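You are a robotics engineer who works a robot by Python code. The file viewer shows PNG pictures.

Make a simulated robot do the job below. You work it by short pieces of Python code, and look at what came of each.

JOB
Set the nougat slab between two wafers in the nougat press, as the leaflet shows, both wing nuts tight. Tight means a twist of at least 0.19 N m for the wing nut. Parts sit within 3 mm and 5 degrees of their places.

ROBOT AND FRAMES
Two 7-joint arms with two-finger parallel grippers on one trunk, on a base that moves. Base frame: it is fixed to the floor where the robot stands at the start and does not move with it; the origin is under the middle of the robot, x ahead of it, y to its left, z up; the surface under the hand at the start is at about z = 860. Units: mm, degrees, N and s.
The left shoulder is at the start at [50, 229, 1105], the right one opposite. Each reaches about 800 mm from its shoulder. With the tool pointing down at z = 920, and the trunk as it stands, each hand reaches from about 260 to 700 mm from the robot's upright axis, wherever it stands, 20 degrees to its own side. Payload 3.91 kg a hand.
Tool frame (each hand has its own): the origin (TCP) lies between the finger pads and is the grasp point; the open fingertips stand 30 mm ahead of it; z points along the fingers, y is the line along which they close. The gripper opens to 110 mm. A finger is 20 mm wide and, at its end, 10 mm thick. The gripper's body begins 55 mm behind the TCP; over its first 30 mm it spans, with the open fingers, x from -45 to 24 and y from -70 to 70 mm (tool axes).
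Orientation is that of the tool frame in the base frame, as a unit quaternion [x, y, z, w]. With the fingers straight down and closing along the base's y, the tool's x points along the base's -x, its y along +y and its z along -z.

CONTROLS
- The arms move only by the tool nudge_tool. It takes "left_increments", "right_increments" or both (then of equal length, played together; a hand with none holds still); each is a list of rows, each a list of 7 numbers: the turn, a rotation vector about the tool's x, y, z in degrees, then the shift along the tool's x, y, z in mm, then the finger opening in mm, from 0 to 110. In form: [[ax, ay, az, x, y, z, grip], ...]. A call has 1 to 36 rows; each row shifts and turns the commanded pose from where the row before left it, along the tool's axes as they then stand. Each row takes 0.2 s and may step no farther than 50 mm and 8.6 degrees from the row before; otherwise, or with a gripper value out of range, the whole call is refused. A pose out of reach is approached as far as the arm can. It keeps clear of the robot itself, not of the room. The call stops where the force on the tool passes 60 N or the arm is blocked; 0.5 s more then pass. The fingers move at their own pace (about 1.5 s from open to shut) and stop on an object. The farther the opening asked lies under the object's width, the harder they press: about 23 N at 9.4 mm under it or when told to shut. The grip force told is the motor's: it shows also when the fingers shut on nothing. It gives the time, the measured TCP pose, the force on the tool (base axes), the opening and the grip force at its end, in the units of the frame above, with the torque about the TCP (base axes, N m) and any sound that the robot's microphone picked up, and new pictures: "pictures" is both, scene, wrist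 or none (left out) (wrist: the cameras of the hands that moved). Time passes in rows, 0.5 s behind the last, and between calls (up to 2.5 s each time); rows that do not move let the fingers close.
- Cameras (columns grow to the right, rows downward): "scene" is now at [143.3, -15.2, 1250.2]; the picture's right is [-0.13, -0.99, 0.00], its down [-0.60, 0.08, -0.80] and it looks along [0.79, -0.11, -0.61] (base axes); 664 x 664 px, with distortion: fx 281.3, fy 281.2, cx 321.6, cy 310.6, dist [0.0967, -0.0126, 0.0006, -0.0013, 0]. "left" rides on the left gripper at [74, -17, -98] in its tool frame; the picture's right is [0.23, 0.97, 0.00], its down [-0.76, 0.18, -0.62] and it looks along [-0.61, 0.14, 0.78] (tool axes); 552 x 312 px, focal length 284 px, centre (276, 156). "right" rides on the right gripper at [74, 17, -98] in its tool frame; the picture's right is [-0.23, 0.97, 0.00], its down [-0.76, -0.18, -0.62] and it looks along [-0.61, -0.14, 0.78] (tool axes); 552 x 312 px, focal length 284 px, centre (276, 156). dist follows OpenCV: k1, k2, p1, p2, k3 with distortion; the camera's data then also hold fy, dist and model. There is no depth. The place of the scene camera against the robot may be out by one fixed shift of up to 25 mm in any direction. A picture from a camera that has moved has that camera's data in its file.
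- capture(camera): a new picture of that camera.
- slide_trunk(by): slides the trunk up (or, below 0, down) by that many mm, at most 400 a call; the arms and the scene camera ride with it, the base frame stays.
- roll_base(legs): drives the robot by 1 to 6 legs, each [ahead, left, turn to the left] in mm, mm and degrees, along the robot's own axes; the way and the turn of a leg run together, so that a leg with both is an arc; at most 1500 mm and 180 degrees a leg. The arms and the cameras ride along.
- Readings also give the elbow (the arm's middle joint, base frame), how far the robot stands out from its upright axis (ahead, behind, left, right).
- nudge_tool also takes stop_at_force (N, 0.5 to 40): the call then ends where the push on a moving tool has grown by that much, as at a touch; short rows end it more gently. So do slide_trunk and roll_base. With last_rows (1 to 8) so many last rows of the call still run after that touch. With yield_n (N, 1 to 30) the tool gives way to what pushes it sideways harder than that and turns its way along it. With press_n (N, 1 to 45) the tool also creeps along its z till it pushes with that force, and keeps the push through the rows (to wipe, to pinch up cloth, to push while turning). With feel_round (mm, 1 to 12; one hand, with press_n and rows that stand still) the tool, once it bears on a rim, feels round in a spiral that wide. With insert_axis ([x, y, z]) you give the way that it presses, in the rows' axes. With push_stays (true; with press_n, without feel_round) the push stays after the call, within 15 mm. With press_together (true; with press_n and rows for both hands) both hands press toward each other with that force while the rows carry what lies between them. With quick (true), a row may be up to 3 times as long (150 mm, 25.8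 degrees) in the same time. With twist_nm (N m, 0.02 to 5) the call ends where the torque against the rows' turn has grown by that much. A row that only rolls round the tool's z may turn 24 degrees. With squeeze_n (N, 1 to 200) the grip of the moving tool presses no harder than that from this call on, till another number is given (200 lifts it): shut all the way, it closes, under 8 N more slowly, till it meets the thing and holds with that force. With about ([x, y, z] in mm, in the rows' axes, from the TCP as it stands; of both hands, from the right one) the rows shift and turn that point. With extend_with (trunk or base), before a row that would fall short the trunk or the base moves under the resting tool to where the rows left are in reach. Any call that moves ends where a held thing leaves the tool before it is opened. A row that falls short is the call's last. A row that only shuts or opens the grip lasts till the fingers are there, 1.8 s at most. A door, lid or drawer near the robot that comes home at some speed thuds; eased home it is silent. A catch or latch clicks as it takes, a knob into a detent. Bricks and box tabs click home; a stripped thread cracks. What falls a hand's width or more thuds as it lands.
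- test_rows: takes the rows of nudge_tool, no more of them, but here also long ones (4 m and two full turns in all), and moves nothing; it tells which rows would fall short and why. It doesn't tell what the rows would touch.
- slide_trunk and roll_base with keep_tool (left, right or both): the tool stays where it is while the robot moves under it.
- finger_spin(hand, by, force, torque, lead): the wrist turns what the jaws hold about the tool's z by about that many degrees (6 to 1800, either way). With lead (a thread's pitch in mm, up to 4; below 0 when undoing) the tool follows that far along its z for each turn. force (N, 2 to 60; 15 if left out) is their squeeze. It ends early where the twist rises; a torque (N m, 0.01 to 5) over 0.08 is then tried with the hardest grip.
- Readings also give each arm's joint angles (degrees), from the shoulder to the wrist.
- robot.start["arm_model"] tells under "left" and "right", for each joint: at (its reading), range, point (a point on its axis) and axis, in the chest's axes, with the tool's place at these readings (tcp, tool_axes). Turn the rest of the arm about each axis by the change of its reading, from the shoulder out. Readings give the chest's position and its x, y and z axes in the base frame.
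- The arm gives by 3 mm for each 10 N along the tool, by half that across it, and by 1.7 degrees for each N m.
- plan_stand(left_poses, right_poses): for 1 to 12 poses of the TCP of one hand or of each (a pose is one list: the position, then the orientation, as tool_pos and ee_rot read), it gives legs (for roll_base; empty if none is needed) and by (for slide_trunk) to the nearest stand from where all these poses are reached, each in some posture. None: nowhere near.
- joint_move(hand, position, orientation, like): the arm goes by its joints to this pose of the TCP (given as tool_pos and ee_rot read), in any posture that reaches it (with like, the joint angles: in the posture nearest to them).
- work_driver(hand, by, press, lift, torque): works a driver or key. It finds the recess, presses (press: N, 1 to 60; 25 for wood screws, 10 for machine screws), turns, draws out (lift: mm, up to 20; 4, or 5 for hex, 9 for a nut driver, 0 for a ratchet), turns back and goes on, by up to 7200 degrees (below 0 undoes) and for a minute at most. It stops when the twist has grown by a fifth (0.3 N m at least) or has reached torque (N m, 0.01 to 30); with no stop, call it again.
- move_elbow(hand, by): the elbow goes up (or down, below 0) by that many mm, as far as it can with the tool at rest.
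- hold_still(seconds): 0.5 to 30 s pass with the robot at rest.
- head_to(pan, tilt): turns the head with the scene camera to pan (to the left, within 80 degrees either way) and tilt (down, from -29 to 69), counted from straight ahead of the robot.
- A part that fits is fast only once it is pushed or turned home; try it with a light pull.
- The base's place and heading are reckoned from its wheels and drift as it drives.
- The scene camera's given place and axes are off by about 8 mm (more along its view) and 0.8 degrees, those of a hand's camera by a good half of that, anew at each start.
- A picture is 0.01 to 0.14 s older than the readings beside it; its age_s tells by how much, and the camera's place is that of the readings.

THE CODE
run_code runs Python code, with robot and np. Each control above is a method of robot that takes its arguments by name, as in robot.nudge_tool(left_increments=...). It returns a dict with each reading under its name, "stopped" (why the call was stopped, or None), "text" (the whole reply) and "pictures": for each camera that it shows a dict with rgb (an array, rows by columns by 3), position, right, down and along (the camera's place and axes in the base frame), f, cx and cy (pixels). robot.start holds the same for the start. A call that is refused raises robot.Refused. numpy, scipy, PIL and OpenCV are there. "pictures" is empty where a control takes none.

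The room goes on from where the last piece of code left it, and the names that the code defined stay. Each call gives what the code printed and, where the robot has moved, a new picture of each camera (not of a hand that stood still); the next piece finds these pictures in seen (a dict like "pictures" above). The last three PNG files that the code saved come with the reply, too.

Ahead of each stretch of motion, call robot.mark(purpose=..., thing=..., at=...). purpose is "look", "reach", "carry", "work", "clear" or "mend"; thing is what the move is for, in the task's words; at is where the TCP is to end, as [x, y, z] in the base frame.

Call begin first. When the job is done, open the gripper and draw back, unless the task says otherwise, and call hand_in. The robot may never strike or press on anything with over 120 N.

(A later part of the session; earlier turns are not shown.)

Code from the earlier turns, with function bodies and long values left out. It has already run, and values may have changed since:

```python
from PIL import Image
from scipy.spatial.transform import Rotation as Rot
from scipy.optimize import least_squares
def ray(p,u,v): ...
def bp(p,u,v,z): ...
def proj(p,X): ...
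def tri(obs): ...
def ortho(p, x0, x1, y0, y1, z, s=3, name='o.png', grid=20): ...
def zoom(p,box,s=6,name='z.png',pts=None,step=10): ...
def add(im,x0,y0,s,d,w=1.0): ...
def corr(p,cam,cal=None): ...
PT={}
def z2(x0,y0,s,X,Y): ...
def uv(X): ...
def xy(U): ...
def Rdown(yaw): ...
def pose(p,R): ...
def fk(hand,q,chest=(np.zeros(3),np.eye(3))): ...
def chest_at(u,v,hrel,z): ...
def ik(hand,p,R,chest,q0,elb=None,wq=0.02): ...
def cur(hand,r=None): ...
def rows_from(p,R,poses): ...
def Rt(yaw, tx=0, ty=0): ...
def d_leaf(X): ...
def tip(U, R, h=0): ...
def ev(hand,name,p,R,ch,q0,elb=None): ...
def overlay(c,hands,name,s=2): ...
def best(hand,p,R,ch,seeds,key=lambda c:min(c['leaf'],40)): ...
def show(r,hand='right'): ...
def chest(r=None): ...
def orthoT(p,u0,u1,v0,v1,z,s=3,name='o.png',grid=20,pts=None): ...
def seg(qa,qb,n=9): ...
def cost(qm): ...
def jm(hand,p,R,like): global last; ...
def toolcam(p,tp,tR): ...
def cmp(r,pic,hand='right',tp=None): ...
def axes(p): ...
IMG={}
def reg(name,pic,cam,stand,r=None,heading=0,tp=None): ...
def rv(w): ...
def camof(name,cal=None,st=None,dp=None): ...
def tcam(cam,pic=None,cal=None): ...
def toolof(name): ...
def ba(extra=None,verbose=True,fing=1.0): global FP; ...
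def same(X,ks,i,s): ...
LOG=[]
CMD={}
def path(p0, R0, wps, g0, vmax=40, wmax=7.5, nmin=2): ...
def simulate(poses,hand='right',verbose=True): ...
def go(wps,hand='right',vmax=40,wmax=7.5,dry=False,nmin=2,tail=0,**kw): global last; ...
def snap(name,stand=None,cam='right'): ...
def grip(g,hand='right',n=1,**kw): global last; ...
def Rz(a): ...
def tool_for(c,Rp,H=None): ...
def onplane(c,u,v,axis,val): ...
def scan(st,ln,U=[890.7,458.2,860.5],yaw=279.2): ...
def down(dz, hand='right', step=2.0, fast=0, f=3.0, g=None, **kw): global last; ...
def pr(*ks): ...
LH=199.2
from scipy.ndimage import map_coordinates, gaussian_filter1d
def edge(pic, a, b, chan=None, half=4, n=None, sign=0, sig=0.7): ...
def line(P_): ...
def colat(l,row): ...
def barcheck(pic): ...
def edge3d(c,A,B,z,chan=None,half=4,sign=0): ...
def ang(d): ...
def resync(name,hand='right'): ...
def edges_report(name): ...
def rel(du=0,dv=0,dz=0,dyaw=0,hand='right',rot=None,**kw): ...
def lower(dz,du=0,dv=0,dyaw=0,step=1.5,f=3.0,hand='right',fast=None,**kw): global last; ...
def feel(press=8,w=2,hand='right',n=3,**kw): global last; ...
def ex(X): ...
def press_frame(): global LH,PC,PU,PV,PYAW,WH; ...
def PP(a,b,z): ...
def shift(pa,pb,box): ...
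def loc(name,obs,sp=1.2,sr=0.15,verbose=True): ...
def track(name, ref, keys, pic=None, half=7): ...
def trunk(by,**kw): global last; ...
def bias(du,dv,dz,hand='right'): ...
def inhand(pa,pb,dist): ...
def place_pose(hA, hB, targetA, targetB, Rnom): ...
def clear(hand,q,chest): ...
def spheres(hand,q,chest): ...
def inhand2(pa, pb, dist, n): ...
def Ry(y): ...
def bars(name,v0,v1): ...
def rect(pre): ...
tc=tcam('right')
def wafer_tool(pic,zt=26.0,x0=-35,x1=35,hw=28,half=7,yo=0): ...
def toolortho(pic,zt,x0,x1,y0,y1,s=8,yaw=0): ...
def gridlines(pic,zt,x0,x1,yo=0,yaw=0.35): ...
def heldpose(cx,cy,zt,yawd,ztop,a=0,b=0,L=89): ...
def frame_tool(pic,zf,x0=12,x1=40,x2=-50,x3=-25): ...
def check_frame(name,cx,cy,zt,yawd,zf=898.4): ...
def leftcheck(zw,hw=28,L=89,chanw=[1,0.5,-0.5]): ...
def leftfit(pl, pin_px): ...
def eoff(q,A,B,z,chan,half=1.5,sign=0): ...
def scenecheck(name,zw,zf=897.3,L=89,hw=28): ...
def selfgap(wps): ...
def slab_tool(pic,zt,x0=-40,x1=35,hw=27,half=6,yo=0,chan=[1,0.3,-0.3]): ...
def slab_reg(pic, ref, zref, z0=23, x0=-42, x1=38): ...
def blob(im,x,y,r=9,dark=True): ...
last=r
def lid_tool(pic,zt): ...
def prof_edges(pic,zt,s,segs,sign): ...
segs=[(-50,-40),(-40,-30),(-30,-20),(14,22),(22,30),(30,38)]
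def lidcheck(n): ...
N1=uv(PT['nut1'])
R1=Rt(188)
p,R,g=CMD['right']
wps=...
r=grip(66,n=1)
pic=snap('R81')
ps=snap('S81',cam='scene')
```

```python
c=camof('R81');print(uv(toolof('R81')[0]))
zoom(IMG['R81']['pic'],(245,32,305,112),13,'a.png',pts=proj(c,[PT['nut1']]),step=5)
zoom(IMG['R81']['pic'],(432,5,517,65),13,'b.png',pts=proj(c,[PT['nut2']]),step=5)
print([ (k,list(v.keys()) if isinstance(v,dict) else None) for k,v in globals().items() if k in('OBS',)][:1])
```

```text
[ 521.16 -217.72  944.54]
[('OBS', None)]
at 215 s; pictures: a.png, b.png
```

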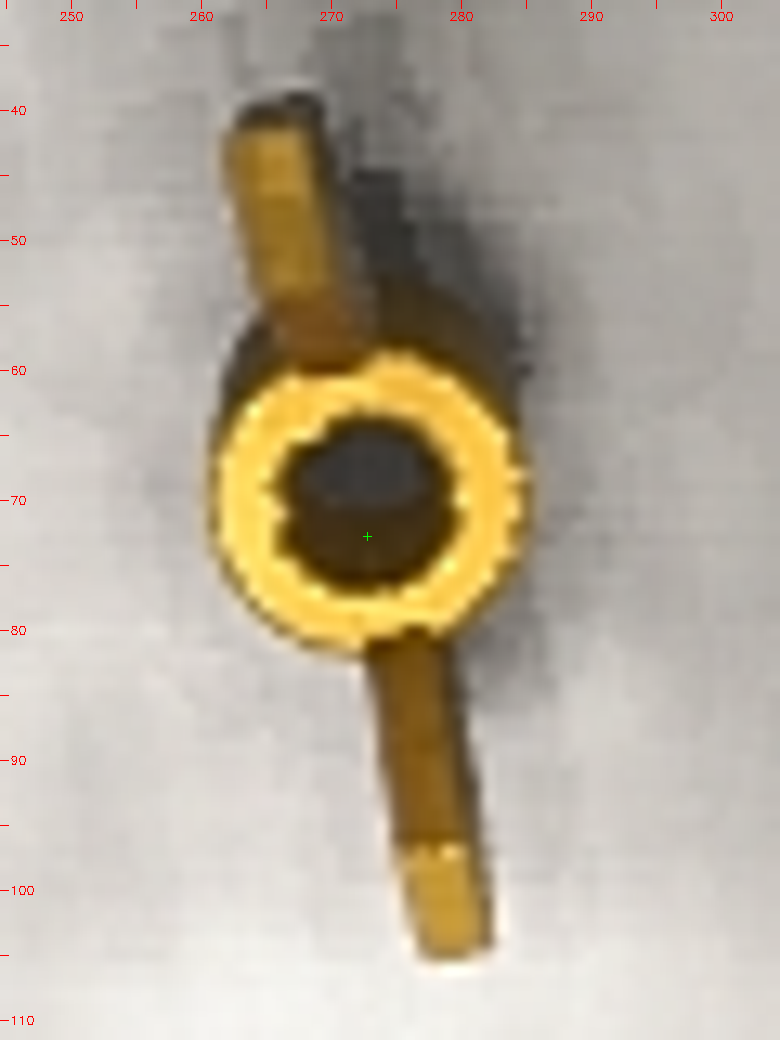

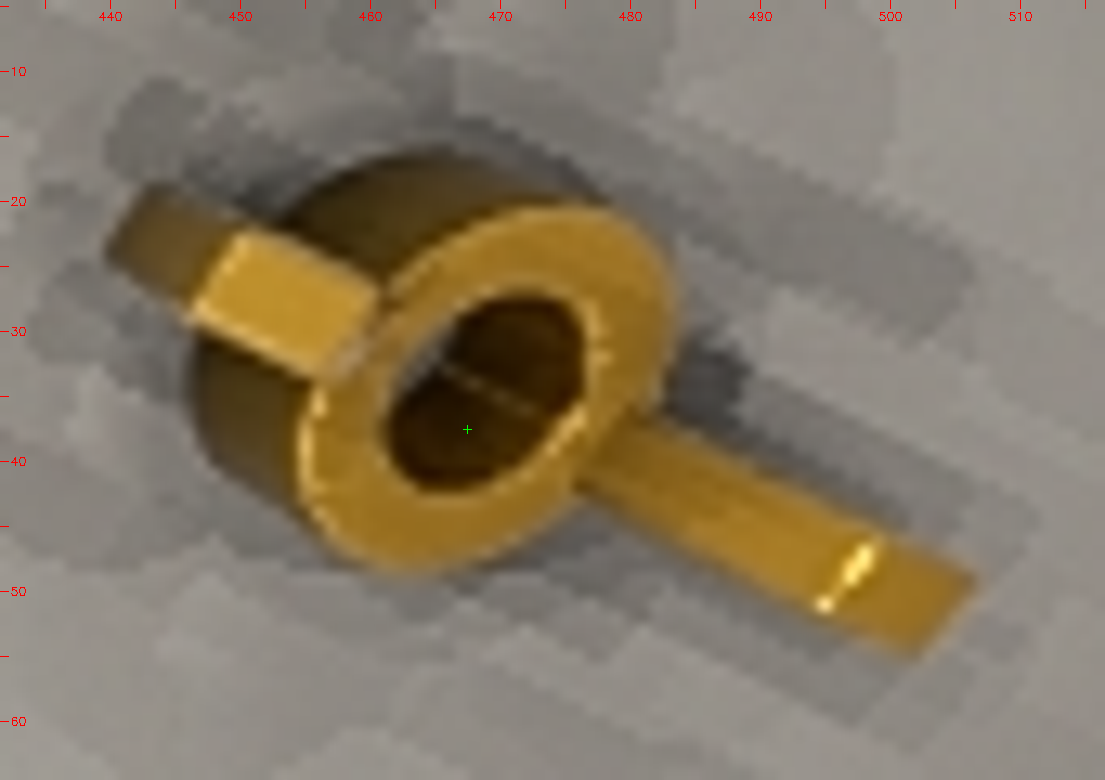

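```python
def circ(C,r,z,n=48):
    t=np.linspace(0,2*np.pi,n,endpoint=False);return np.array([xy([C[0]+r*np.cos(a),C[1]+r*np.sin(a),z]) for a in t])
def Z(x0,y0,s,pts): return [(x0+(X+0.5)/s-0.5,y0+(Y+0.5)/s-0.5) for X,Y in pts]
top2=Z(432,5,13,[(560,204),(630,220),(675,275),(668,360),(560,495),(480,555),(400,575),(330,540),(297,460),(315,385),(420,260),(490,218)])
hole2=Z(432,5,13,[(520,292),(575,310),(587,360),(550,435),(490,483),(430,494),(387,445),(400,385),(455,318)])
bot2=Z(432,5,13,[(430,148),(350,168),(295,210),(190,370),(192,430),(215,470),(490,155)])
top1=Z(245,32,13,[(400,350),(470,385),(520,450),(527,510),(495,590),(345,658),(260,622),(212,540),(215,465),(265,392)])
hole1=Z(245,32,13,[(370,412),(435,440),(460,505),(435,570),(365,597),(300,570),(273,505),(300,440)])
bot1=Z(245,32,13,[(400,272),(460,295),(505,345),(245,345),(222,400)])
def rr(pts,C,r,z): return [np.linalg.norm(uv(bp(c,*e,z))[:2]-C)-r for e in pts]
f=lambda x:np.r_[rr(top1,x[:2],x[4],x[6]),rr(hole1,x[:2],x[5],x[6]),rr(bot1,x[:2],x[4],859.7),rr(top2,x[2:4],x[4],x[6]),rr(hole2,x[2:4],x[5],x[6]),rr(bot2,x[2:4],x[4],859.7)]
s=least_squares(f,[520,-217,532,-335,8,4.5,869]);print(s.x,np.std(s.fun));NX=s.x
# wing corners: top flats
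def wingfit(C,inA,outA,inB,outB):
    def g(x):
        a,z,r1,r2=x;d=np.array([np.cos(np.radians(a)),np.sin(np.radians(a))]);P_=[xy([*(C+d*r),z]) for r in(r1,r2,-r1,-r2)];return (proj(c,P_)-np.array([inA,outA,inB,outB])).ravel()
    s=least_squares(g,[8 if C[1]>-300 else 65,877,15,20]);return s.x,s.fun.round(1)
print(wingfit(NX[:2],*Z(245,32,13,[(292,298),(275,195),(437,850),(455,955)])))
print(wingfit(NX[2:4],*Z(432,5,13,[(345,335),(220,272),(850,572),(945,620)])))
```

```text
[ 521.67 -217.42  533.54 -335.33    7.89    4.47  870.36] 0.2174080987897648
(array([  8.04, 880.81,  14.01,  19.05]), array([ 0.4,  0.4, -0.4, -0.4, -0.3,  0.6,  0. , -0.6]))
(array([ 64.32, 879.56,  14.25,  20.57]), array([-0.3, -0.2,  0.3,  0.3, -0.5, -0. ,  0.4,  0.2]))
at 215 s; pictures: none, as the robot has not moved
```

```python
go([(tip([521.3,-217.2,872],R1),R1,28)],vmax=12)
lower(9.7,step=2,f=3)
pic=snap('R82');zoom(pic,(215,60,345,190),7,'a.png',step=10);print(uv(toolof('R82')[0]))
```

```text
stopped: None | t 216.6 | tcp uv [ 520.75 -216.71  904.7 ] tip [ 520.89 -216.81  874.7 ] open 29.0 grip 0.1 F [-0.6, 0.3, -0.4] T [0.0, -0.02, -0.02]
  q [70.8, 120.8, -91.8, 127.5, -93.8, 69.5, 13.3] elbow uv [ 250. -298. 1199.] chest [ 209.  211. 1155.]
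  >> right joints allow a turn about the tool's z of: [160.0, -180.0]
  meas-cmd uv [-0.55  0.49  2.7 ] rot [-0.19 -0.26  0.04]
stopped: None | t 217.9 | tcp uv [ 520.14 -216.7   894.5 ] tip [ 520.22 -216.81  864.5 ] open 29.0 grip 0.1 F [-0.4, -0.2, 0.2] T [-0.04, 0.03, 0.03]
  q [70.3, 120.0, -93.4, 126.9, -94.9, 67.6, 13.6] elbow uv [ 256. -299. 1200.] chest [ 210.  211. 1155.]
  >> right joints allow a turn about the tool's z of: [160.0, -180.0]
[ 520.3  -216.96  894.19]
at 218 s; pictures: scene, right, a.png
```

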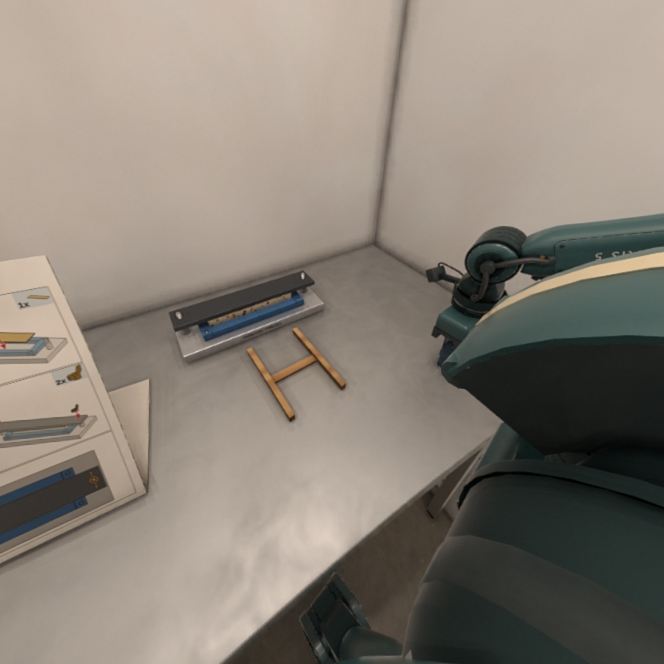

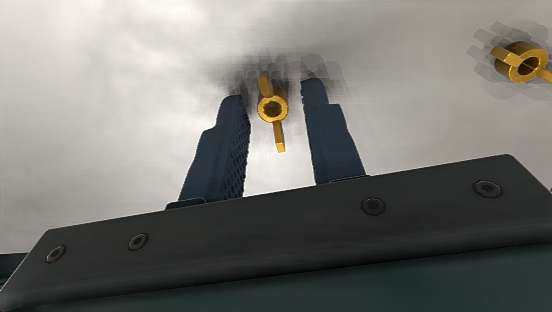

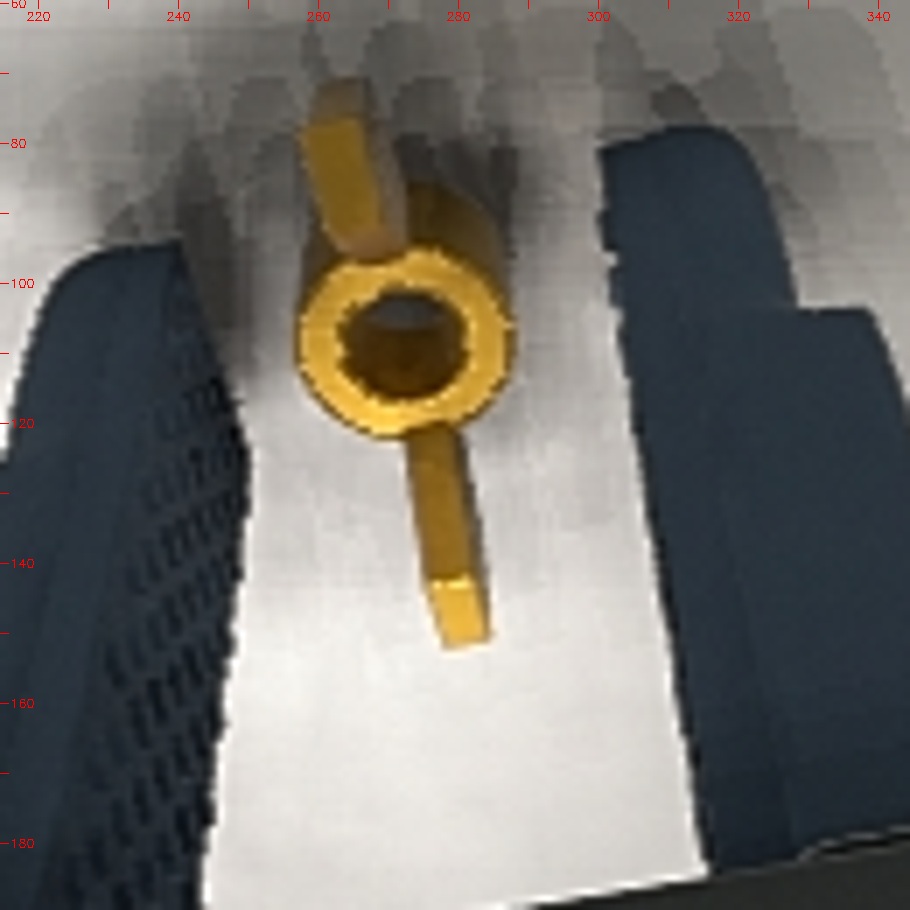

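```python
def ringpts(pic,x,y,zt,r,sign,skip=28,half=1.3,angs=None,wing=0):
    q=dict(tc);f_=pic['rgb'].astype(float)@np.array([0.5,0.5,0.0]);out=[]
    for a in (angs if angs is not None else np.arange(0,360,8)):
        if skip and min(abs((a-wing+90)%180-90),90)<skip: continue
        s=np.arange(-half-1,half+1,0.05);P_=np.stack([x+(r+s)*np.cos(np.radians(a)),y+(r+s)*np.sin(np.radians(a)),0*s+zt],1);U=proj(q,P_)
        g=gaussian_filter1d(map_coordinates(f_,[U[:,1],U[:,0]],order=1),4,order=1)*sign;g[np.abs(s)>half]=-9;i=np.argmax(g);out.append((U[i],g[i]))
    return np.array([o[0] for o in out]),np.array([o[1] for o in out])
def hubfit(pic,zt,x=0,y=0,wing=0,free=False):
    for it in range(3):
        E,w=ringpts(pic,x,y,zt,4.47,1,skip=0,half=2.0 if it==0 else 1.0);P_=np.array([onplane(tc,*e,2,zt)[:2] for e in E])
        s=least_squares(lambda v:np.linalg.norm(P_-v[:2],axis=1)-v[2],[x,y,4.47],loss='soft_l1',f_scale=0.15);x,y,r=s.x
    return np.round([x,y,r,np.median(np.abs(s.fun))],2)
for n_ in('R81','R82'):
    p,R=toolof(n_)
    for zh in(869.3,870.3,871.3):
        zt=p[2]-zh;h=hubfit(IMG[n_]['pic'],zt,1.0,0.3);print(n_,zh,zt.round(1),h,uv(p+R.apply([h[0],h[1],zt])))
```

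```text
R81 869.3 75.2 [ 0.34 -0.7   4.62  0.1 ] [ 521.33 -217.19  869.3 ]
R81 870.3 74.2 [ 0.73 -0.61  4.6   0.11] [ 521.73 -217.22  870.3 ]
R81 871.3 73.2 [ 1.11 -0.5   4.57  0.1 ] [ 522.12 -217.27  871.3 ]
R82 869.3 24.9 [ 0.52 -0.66  4.71  0.2 ] [ 520.78 -216.36  869.3 ]
R82 870.3 23.9 [ 1.06 -0.51  4.67  0.2 ] [ 521.34 -216.42  870.3 ]
R82 871.3 22.9 [ 1.6  -0.37  4.63  0.18] [ 521.89 -216.48  871.3 ]
at 218 s; pictures: none, as the robot has not moved
```

```python
def trel(x=0,y=0,z=0,az=0,g=None,n=2,hold=0,**kw):
    global last
    p,R,g0=CMD['right'];g=g0 if g is None else g
    out=[(p+R.apply([x,y,z])*(i+1)/n,R*Rot.from_rotvec([0,0,np.radians(az)*(i+1)/n]),float(g)) for i in range(n)];out+=out[-1:]*hold
    r=robot.nudge_tool(right_increments=rows_from(p,R,out),**kw);last=r;show(r)
    CMD['right']=out[-1] if not r['stopped'] else (*cur('right'),float(g));LOG.append((r,CMD['right']));return r
trel(1.3,-0.4,1.6,g=22,n=2,hold=1)
pic=snap('R83');p,R=toolof('R83');print(uv(p));zt=p[2]-870.3;print(zt,hubfit(pic,zt,0,0))
```

```text
stopped: None | t 218.6 | tcp uv [ 521.49 -215.59  892.5 ] tip [ 521.57 -215.7   862.5 ] open 21.9 grip 0.0 F [0.2, 1.1, -0.9] T [0.01, -0.01, 0.01]
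  q [70.1, 119.5, -93.6, 126.8, -95.3, 67.4, 14.1] elbow uv [ 259. -303. 1198.] chest [ 209.  211. 1155.]
  >> right joints allow a turn about the tool's z of: [160.0, -180.0]
[ 521.39 -215.42  892.69]
22.385213034269213 [-0.76  0.92  4.74  0.16]
at 219 s; pictures: scene, right
```

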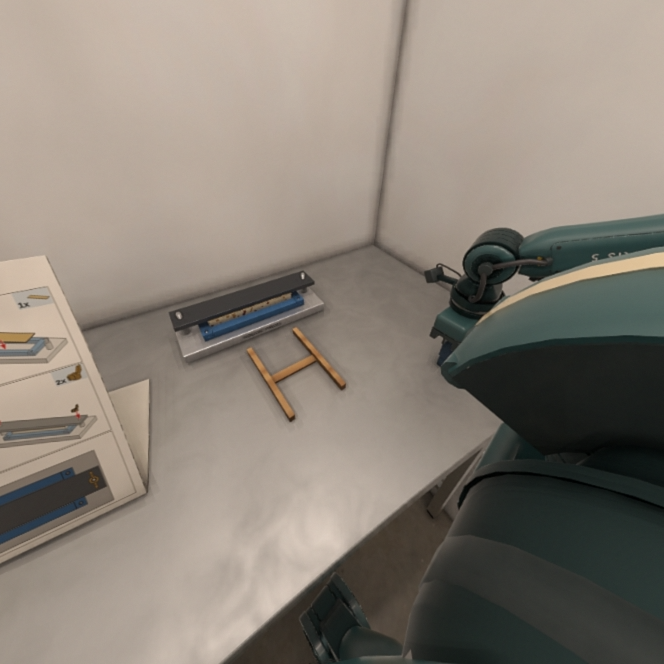

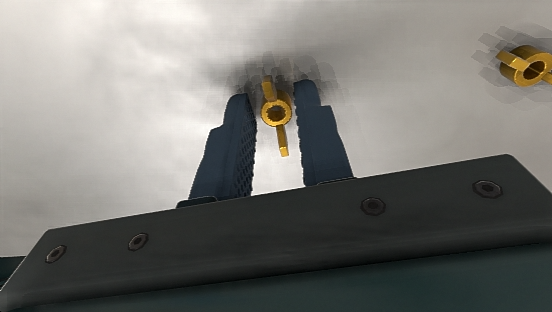

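```python
r=grip(0,n=1)
pic=snap('R84');p,R=toolof('R84');print(uv(p));zt=p[2]-870.3
for z_ in(21.4,22.4,23.4): print(z_,hubfit(pic,z_,-0.5,0))
zoom(pic,(215,60,345,190),7,'a.png',step=10)
SR=uv(PT['stR']);SLs=uv(PT['stL']);print(SR)
OPEN=16
p,R,g=CMD['right']
for yaw in(330,350):
    RS=Rt(yaw)
    wps=[(p+[0,0,20],R,0),(tip([560,-200,935],Rt(205)),Rt(205),0),(tip([700,-135,965],Rt((188+yaw)/2)),Rt((188+yaw)/2),0),(tip([810,-90,962],Rt(yaw-12)),Rt(yaw-12),0),(tip([SR[0],SR[1],950],RS),RS,0)]
    go(wps,vmax=40,dry=True)
```

```text
stopped: None | t 219.2 | tcp uv [ 521.51 -215.69  892.5 ] tip [ 521.59 -215.8   862.5 ] open 15.3 grip 23.2 F [-0.1, 0.4, -0.1] T [-0.01, 0.02, -0.03]
  q [70.1, 119.5, -93.6, 126.8, -95.3, 67.4, 14.1] elbow uv [ 259. -303. 1198.] chest [ 209.  211. 1155.]
  >> right joints allow a turn about the tool's z of: [160.0, -180.0]
[ 521.4  -215.52  892.65]
21.4 [-0.33  0.16  4.74  0.13]
22.4 [-0.89  0.03  4.79  0.13]
23.4 [-1.46 -0.11  4.82  0.13]
[836.21 -80.99 931.07]
sim: n 22 err 0.0 end q [  83.   56.  -75.   68.  -97.   97. -125.] {'leaf': 266, 'back': 83, 'rw': 37, 'lw': 713, 'tab': 11}
every row is in reach
sim: n 25 err 0.0 end q [  83.   56.  -75.   68.  -97.   97. -145.] {'leaf': 276, 'back': 87, 'rw': 38, 'lw': 713, 'tab': 11}
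every row is in reach
at 219 s; pictures: scene, right, a.png
```

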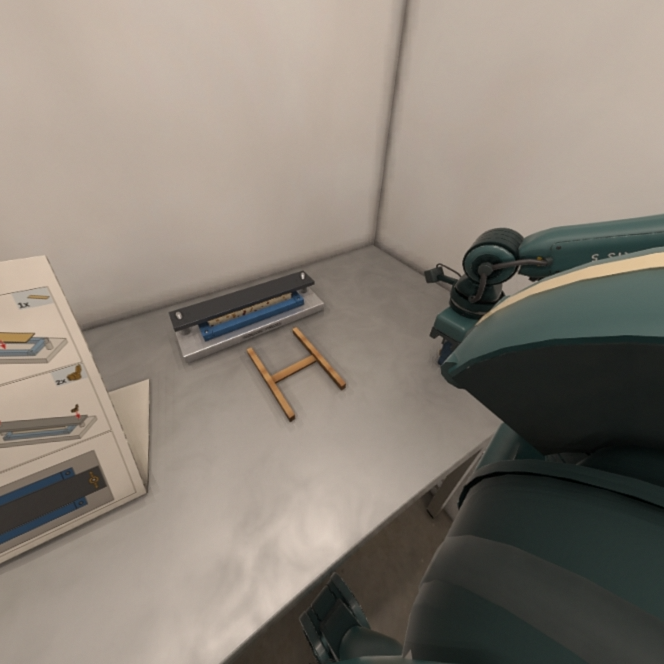

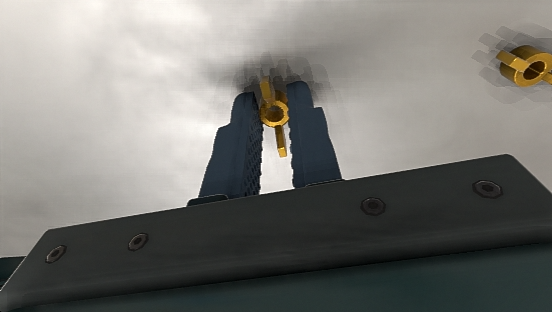

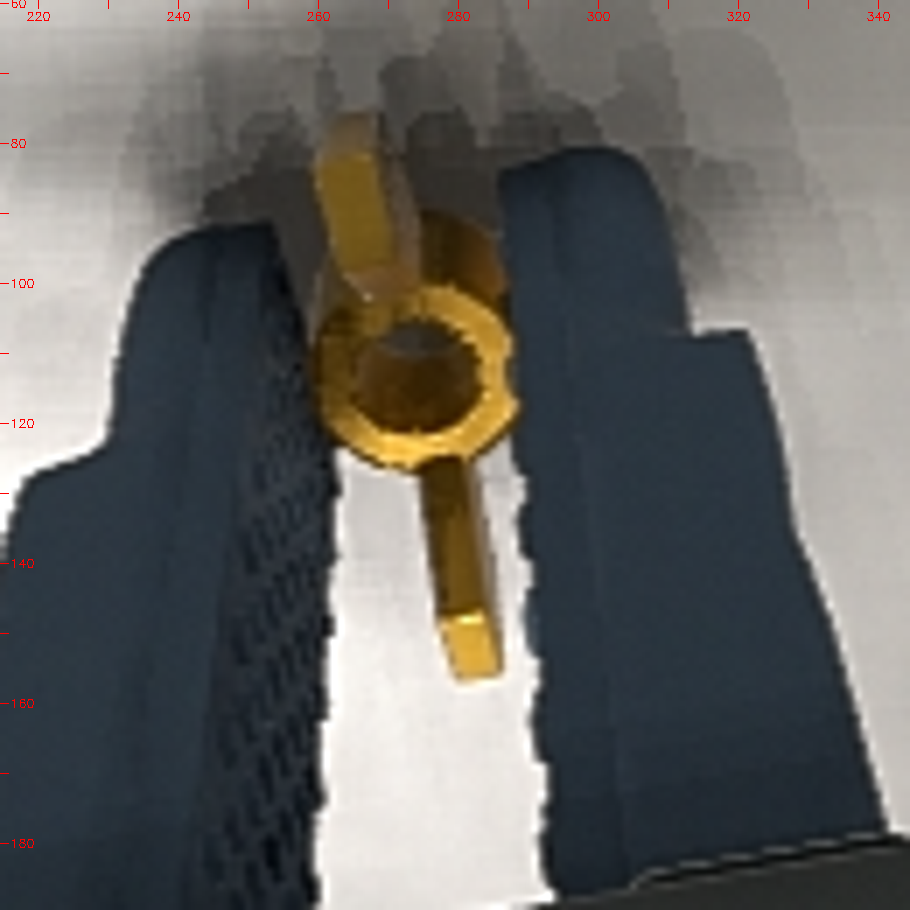

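```python
yaw=350;RS=Rt(yaw);p,R,g=CMD['right']
robot.mark(purpose='carry',thing='first wing nut',at=tip([SR[0],SR[1],933],RS).tolist())
wps=[(p+[0,0,20],R,0),(tip([560,-200,935],Rt(205)),Rt(205),0),(tip([700,-135,968],Rt(269)),Rt(269),0),(tip([815,-88,972],Rt(338)),Rt(338),0),(tip([SR[0],SR[1],969],RS),RS,0)]
go(wps,vmax=40,wmax=8)
go([(tip([SR[0],SR[1],961],RS),RS,0)],vmax=3,tail=1)
pic=snap('R85');p,R=toolof('R85');print(uv(p),hubfit(pic,22,-0.5,0))
Image.fromarray(pic['rgb']).resize((1104,624),Image.BICUBIC).save('a.png')
c=camof('R85');zoom(pic,(235,50,315,140),10,'b.png',pts=proj(c,[PT['stR'],xy([SR[0],SR[1],920.3])]),step=5);0
```

```text
stopped: None | t 224.3 | tcp uv [ 836.13  -82.82 1002.3 ] tip [836.3 -83.  972.3] open 15.3 grip 23.2 F [0.3, 0.3, -0.7] T [-0.01, 0.02, 0.02]
  q [81.8, 55.0, -68.3, 67.6, -100.7, 101.8, -145.3] elbow uv [ 558. -188. 1135.] chest [ 209.  211. 1152.]
  >> right joints allow a turn about the tool's z of: [320.0, -20.0]
  meas-cmd uv [-0.09 -1.83  3.3 ] rot [-0.35 -0.34 -0.03]
stopped: None | t 225.6 | tcp uv [837.93 -80.02 993.5 ] tip [837.87 -80.08 963.5 ] open 15.3 grip 22.4 F [0.3, -0.7, -0.2] T [0.02, 0.0, 0.02]
  q [81.0, 54.5, -68.5, 66.9, -100.5, 101.0, -145.3] elbow uv [ 561. -186. 1128.] chest [ 209.  211. 1152.]
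  >> right joints allow a turn about the tool's z of: [320.0, -20.0]
  meas-cmd uv [1.72 0.97 2.5 ] rot [-0.11  0.12 -0.03]
[837.41 -79.87 992.96] [-0.43  0.26  4.4   0.14]
at 226 s; pictures: scene, right, a.png, b.png
```

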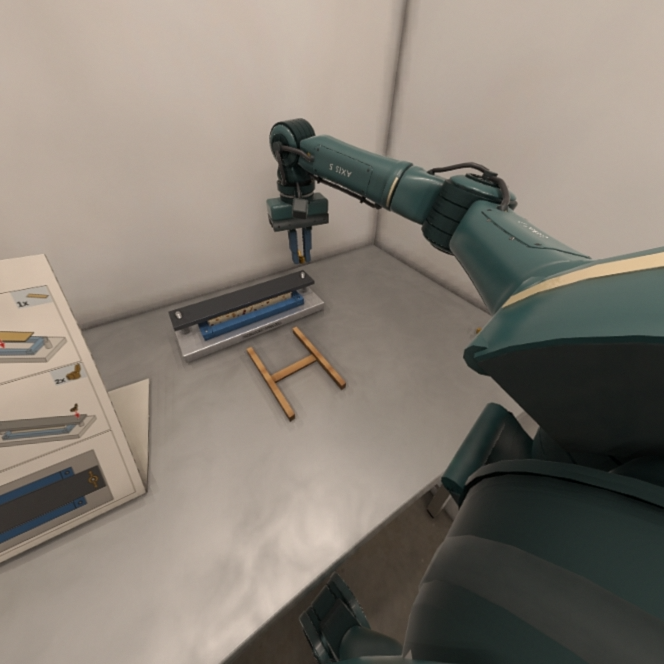

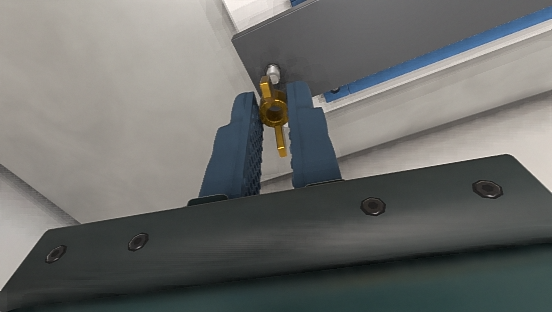

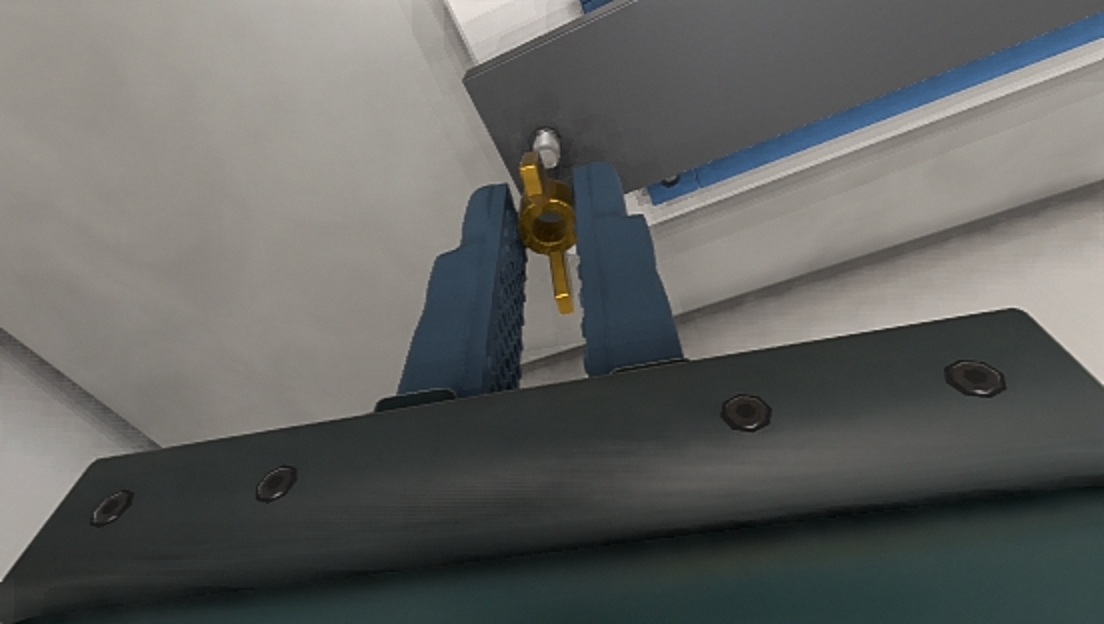

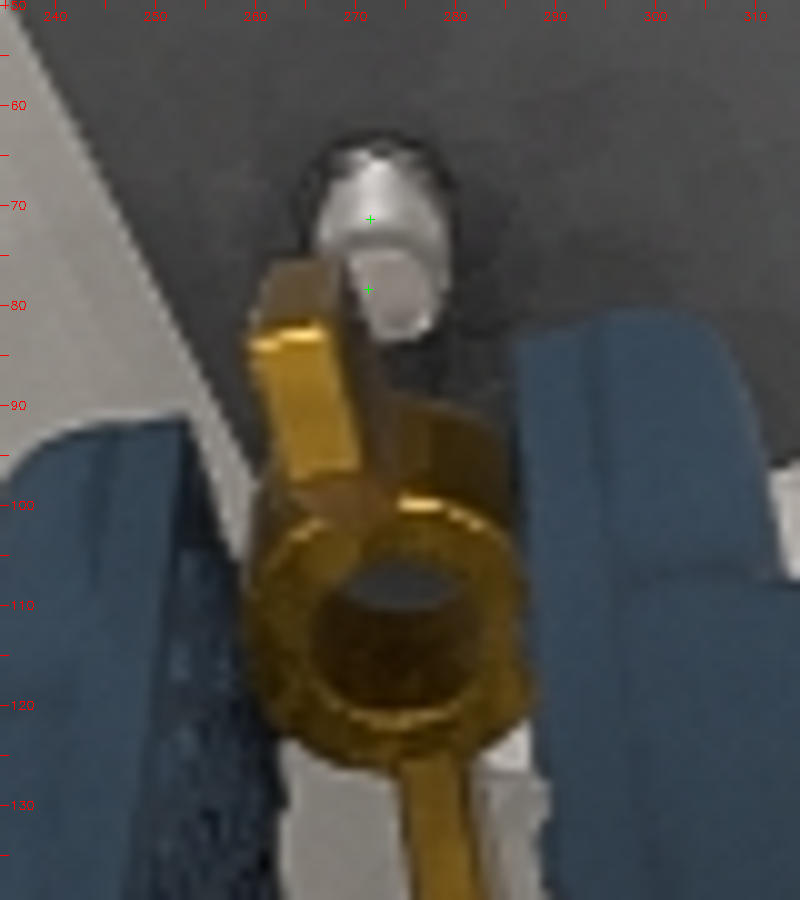

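```python
c=camof('R85');p,R=toolof('R85')
S85=uv(bp(c,273.0,78.8,931.1));print('stud',S85,'nut bottom',uv(p+R.apply([-0.5,0.1,32.6])),'cmd',uv(CMD['right'][0]))
print('tool-frame stud',onplane(tc,273.0,78.8,2,p[2]-931.1))
print('lid hole',uv(bp(c,272.1,70.2,920.3)))
zoom(IMG['R85']['pic'],(222,15,262,55),20,'a.png',step=5);zoom(IMG['R85']['pic'],(310,75,360,115),18,'b.png',pts=proj(c,[xy(PP(WH/2,-LH/2,897.8)),xy(PP(47.1,-108.25,897.8))]),step=5)
ps=snap('S85',cam='scene');zoom(ps,(275,235,325,295),16,'c.png',pts=proj(camof('S85'),[PT['stR'],p+R.apply([-0.5,0.1,32.6])]),step=5);0
```

```text
stud [836.79 -80.17 931.1 ] nut bottom [837.85 -79.87 960.36] cmd [836.21 -80.99 991.  ]
tool-frame stud [ 0.42 -0.37 61.86]
lid hole [835.58 -80.33 920.3 ]
at 226 s; pictures: a.png, b.png, c.png
```

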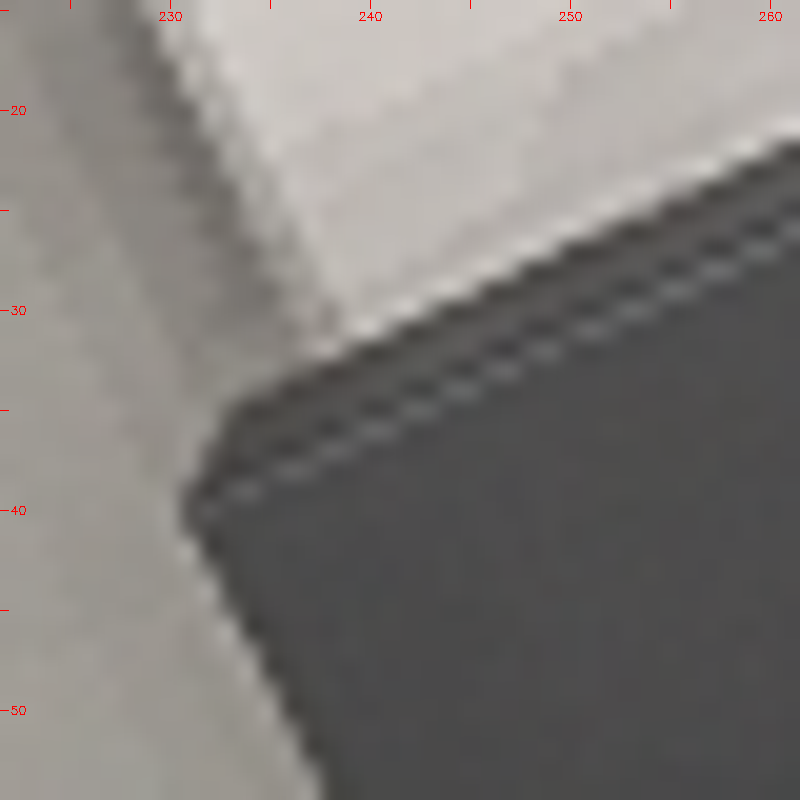

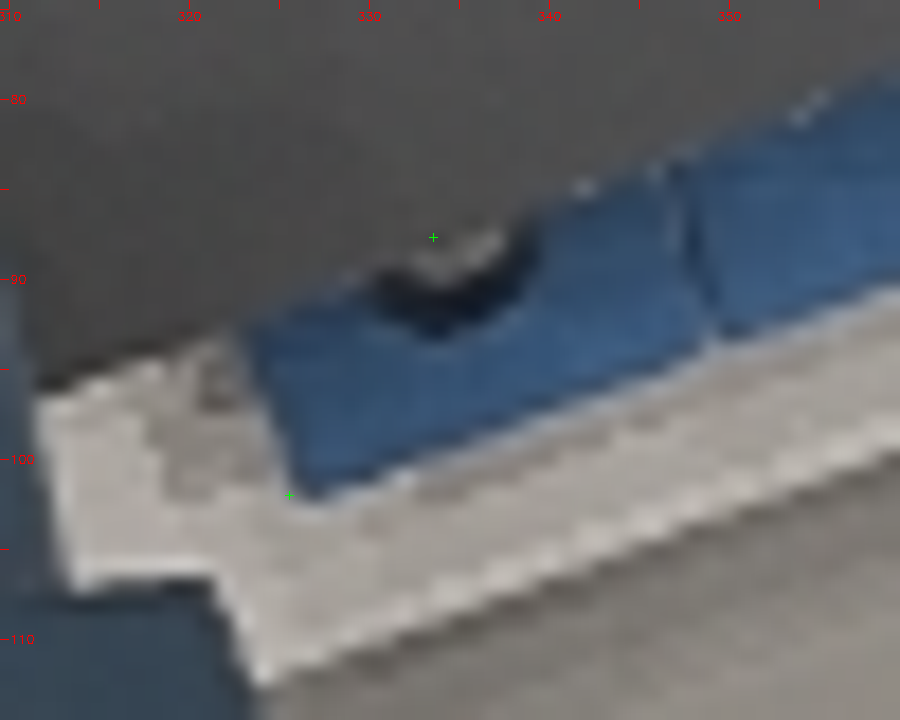

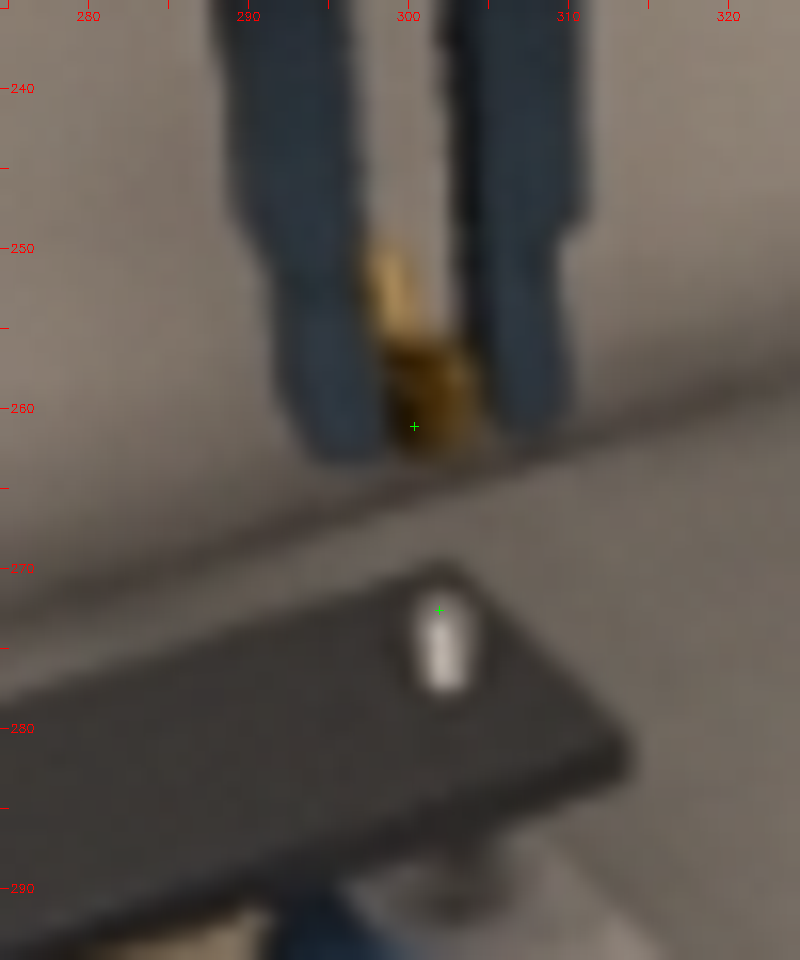

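```python
PT['lidcR']=bp(c,230.8,39.9,920.3);PT['frFR']=bp(c,326.3,102.7,897.8);PT['seamFR']=bp(c,349.3,93.6,897.8);PT['stR2']=xy(S85)
rel(du=-0.6,dv=-0.1,dz=-18,vmax=8)
lower(7,step=1.75,f=3)
pic=snap('R86');p,R=toolof('R86');print(uv(p))
c=camof('R86');U=proj(c,[PT[k] for k in('lidcR','frFR','seamFR','stR2')]);print(U)
zoom(pic,(205,30,365,150),7,'a.png',pts=U,step=10);0
```

```text
stopped: None | t 226.9 | tcp uv [836.47 -81.05 975.2 ] tip [836.41 -81.11 945.2 ] open 15.3 grip 22.7 F [-0.3, -0.4, -0.6] T [0.01, -0.02, 0.04]
  q [79.0, 54.9, -68.8, 67.7, -100.6, 98.9, -145.0] elbow uv [ 557. -187. 1123.] chest [ 209.  211. 1152.]
  >> right joints allow a turn about the tool's z of: [320.0, -20.0]
  meas-cmd uv [0.86 0.04 2.2 ] rot [-0.11  0.12 -0.03]
stopped: None | t 228.1 | tcp uv [837.6  -81.19 967.6 ] tip [837.54 -81.25 937.6 ] open 15.3 grip 22.6 F [-0.5, 0.7, -0.3] T [-0.03, 0.0, 0.0]
  q [78.1, 55.0, -68.9, 67.6, -100.7, 97.9, -145.2] elbow uv [ 556. -190. 1119.] chest [ 209.  211. 1152.]
  >> right joints allow a turn about the tool's z of: [320.0, -20.0]
[836.84 -80.76 967.05]
[[226.82  55.31]
 [333.02 120.52]
 [358.57 110.92]
 [274.71  99.  ]]
at 228 s; pictures: scene, right, a.png
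```

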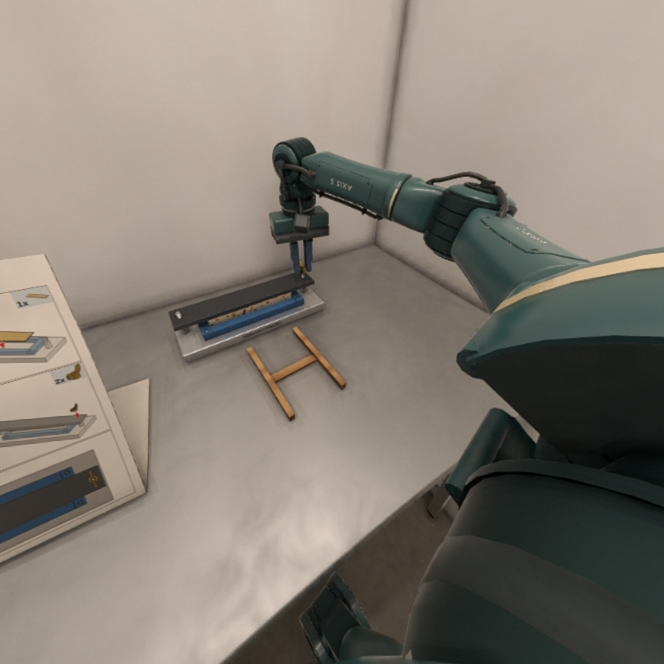

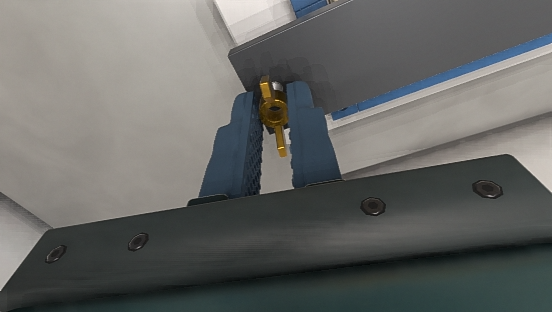

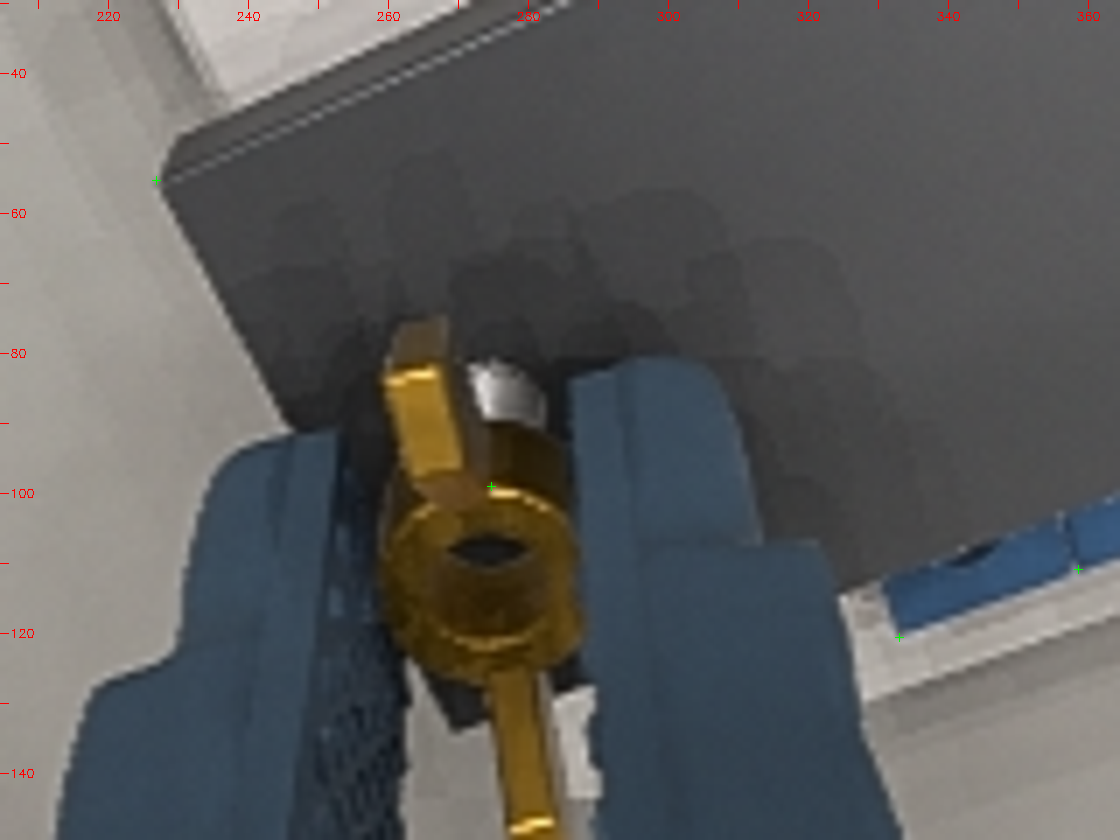

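```python
r=lower(8,du=-0.3,dv=0.4,step=0.9,f=3.5)
pic=snap('R87');p,R=toolof('R87');print(uv(p),'nut bottom',uv(p+R.apply([-0.5,0.1,32.6])))
c=camof('R87');U=proj(c,[PT[k] for k in('lidcR','frFR','seamFR','stR2')]);print(U)
zoom(pic,(205,30,365,150),7,'a.png',pts=U,step=10);0
```

```text
stopped: stopped in row 10 (right hand): the force on the tool changed by as much as was asked; the commanded pose now lies on the row's line, as far along as the tool got | t 230.8 | tcp uv [835.64 -80.27 959.7 ] tip [835.58 -80.32 929.7 ] open 15.3 grip 23.2 F [-1.3, -1.6, 0.1] T [-0.1, 0.0, 0.01]
  q [77.3, 55.0, -69.1, 67.8, -100.9, 97.1, -144.9] elbow uv [ 557. -187. 1118.] chest [ 208.  211. 1152.]
  >> right joints allow a turn about the tool's z of: [320.0, -20.0]
  >> stopped in row 10 (right hand): the force on the tool changed by as much as was asked; the commanded pose now lies on the row's line, as far along as the tool got
[835.17 -80.31 960.  ] nut bottom [835.63 -80.38 927.4 ]
[[225.92  63.44]
 [334.83 128.02]
 [361.04 118.41]
 [275.24 108.28]]
at 231 s; pictures: scene, right, a.png
```

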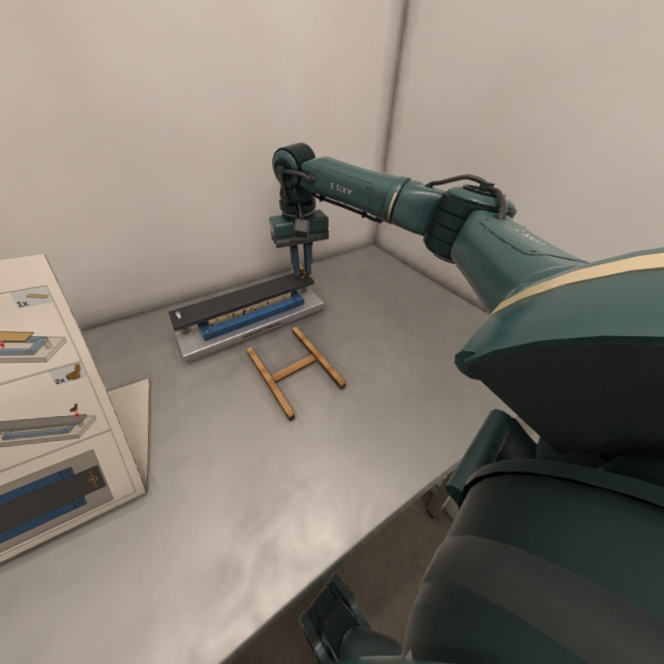

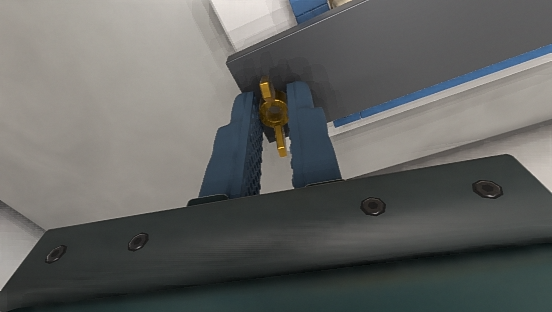

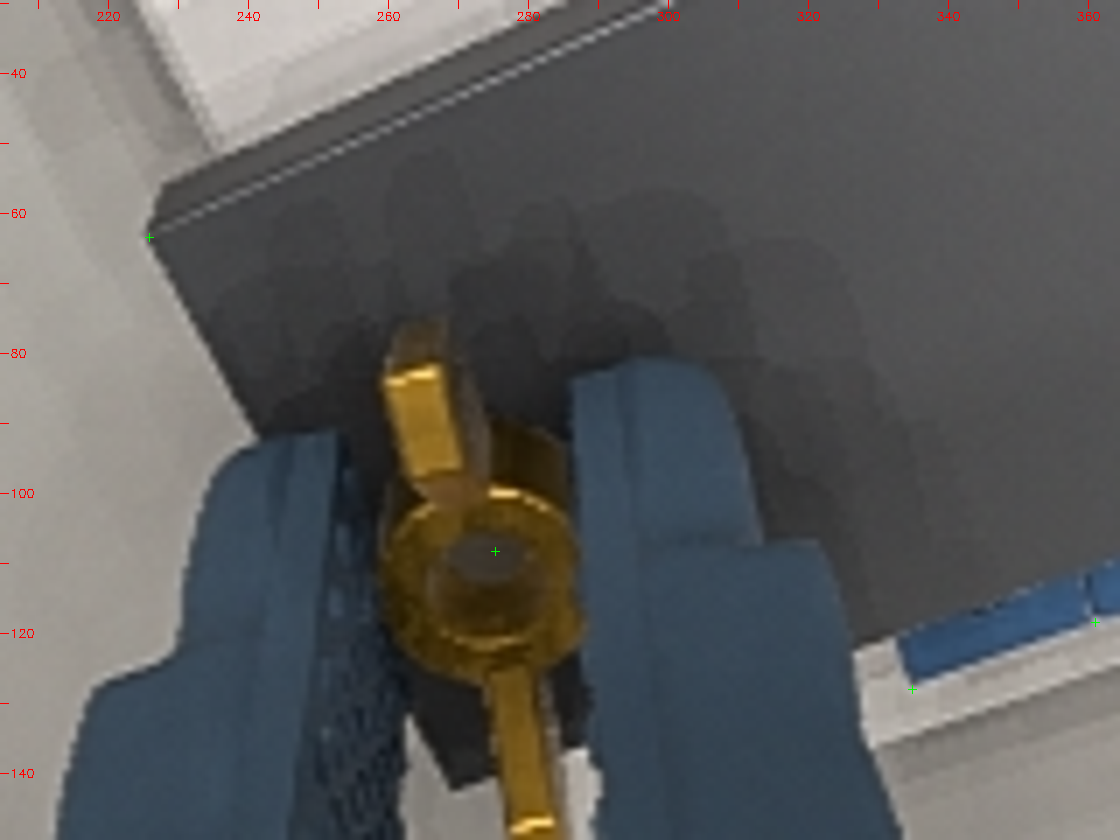

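```python
def rep(r):
    global last
    last=r;show(r);print('  ',[l for l in r['text'].split('\n') if any(w in l.lower() for w in('sound','heard','mean force','twist','click','crack')) and not l.startswith('left')])
robot.mark(purpose='work',thing='first wing nut',at=tip([SR[0],SR[1],928],RS).tolist())
rows=[[0,0,0,0,0,0,0]]*2+[[0,0,a,0,0,0,0] for a in [8,14]+[16]*14+[15,9]]
print(sum(r_[2] for r_ in rows))
r=robot.nudge_tool(right_increments=rows,press_n=4,twist_nm=0.15);rep(r);CMD['right']=(*cur('right'),0.0)
print(r['text'])
pic=snap('R88');p,R=toolof('R88');print(uv(p),hubfit(pic,22,-0.5,0))
zoom(pic,(205,30,365,170),6,'a.png',step=10);0
```

```text
270
stopped: None | t 235.2 | tcp uv [836.07 -82.43 958.9 ] tip [836.19 -82.56 928.9 ] open 15.3 grip 22.8 F [1.5, -4.6, 2.6] T [-0.21, -0.07, 0.02]
  q [68.9, 52.6, -54.2, 68.0, -109.4, 102.0, 123.3] elbow uv [ 556. -181. 1092.] chest [ 208.  211. 1152.]
  >> right joints allow a turn about the tool's z of: [50.0, -290.0]
   []
time: 235.2
left_tool_pos: [644.7, 269.0, 1213.7]
left_ee_rot: [-0.051, 0.999, 0.0, -0.001]
left_wrist_force: [-0.1, 0.9, 0.3]
left_torque: [0.02, -0.02, 0.03]
left_opening: 110.1
left_finger_force: 0.1
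left_joint angles: [119.1, 19.5, -82.5, 85.1, -62.8, 108.2, -107.9]
left_elbow: [516.9, 522.4, 1300.5]
right_tool_pos: [814.7, -205.1, 958.9]
right_ee_rot: [-0.585, 0.811, -0.003, 0.0]
right_wrist_force: [1.5, -4.6, 2.6]
right_torque: [-0.21, -0.07, 0.02]
right_opening: 15.3
right_finger_force: 22.8
right_joint angles: [68.9, 52.6, -54.2, 68.0, -109.4, 102.0, 123.3]
right_elbow: [523.5, -261.1, 1091.5]
right joints allow a turn about the tool's z of: [50.0, -290.0]
trunk travel left (down, up): [-373.0, 130.0]
robot x, y, heading: [239.0, 175.7, 5.9]
stands out: [597.0, 295.0, 376.0, 535.0]
chest position: [237.3, 177.8, 1152.3]
chest axes: [[0.9951, 0.0986, 0.0003], [-0.0986, 0.9951, 0.0004], [-0.0003, -0.0004, 1.0]]
head pan, tilt: [-44.9, 40.0]
[835.45 -81.4  959.08] [-0.41  0.35  4.73  0.2 ]
at 235 s; pictures: scene, right, a.png
```

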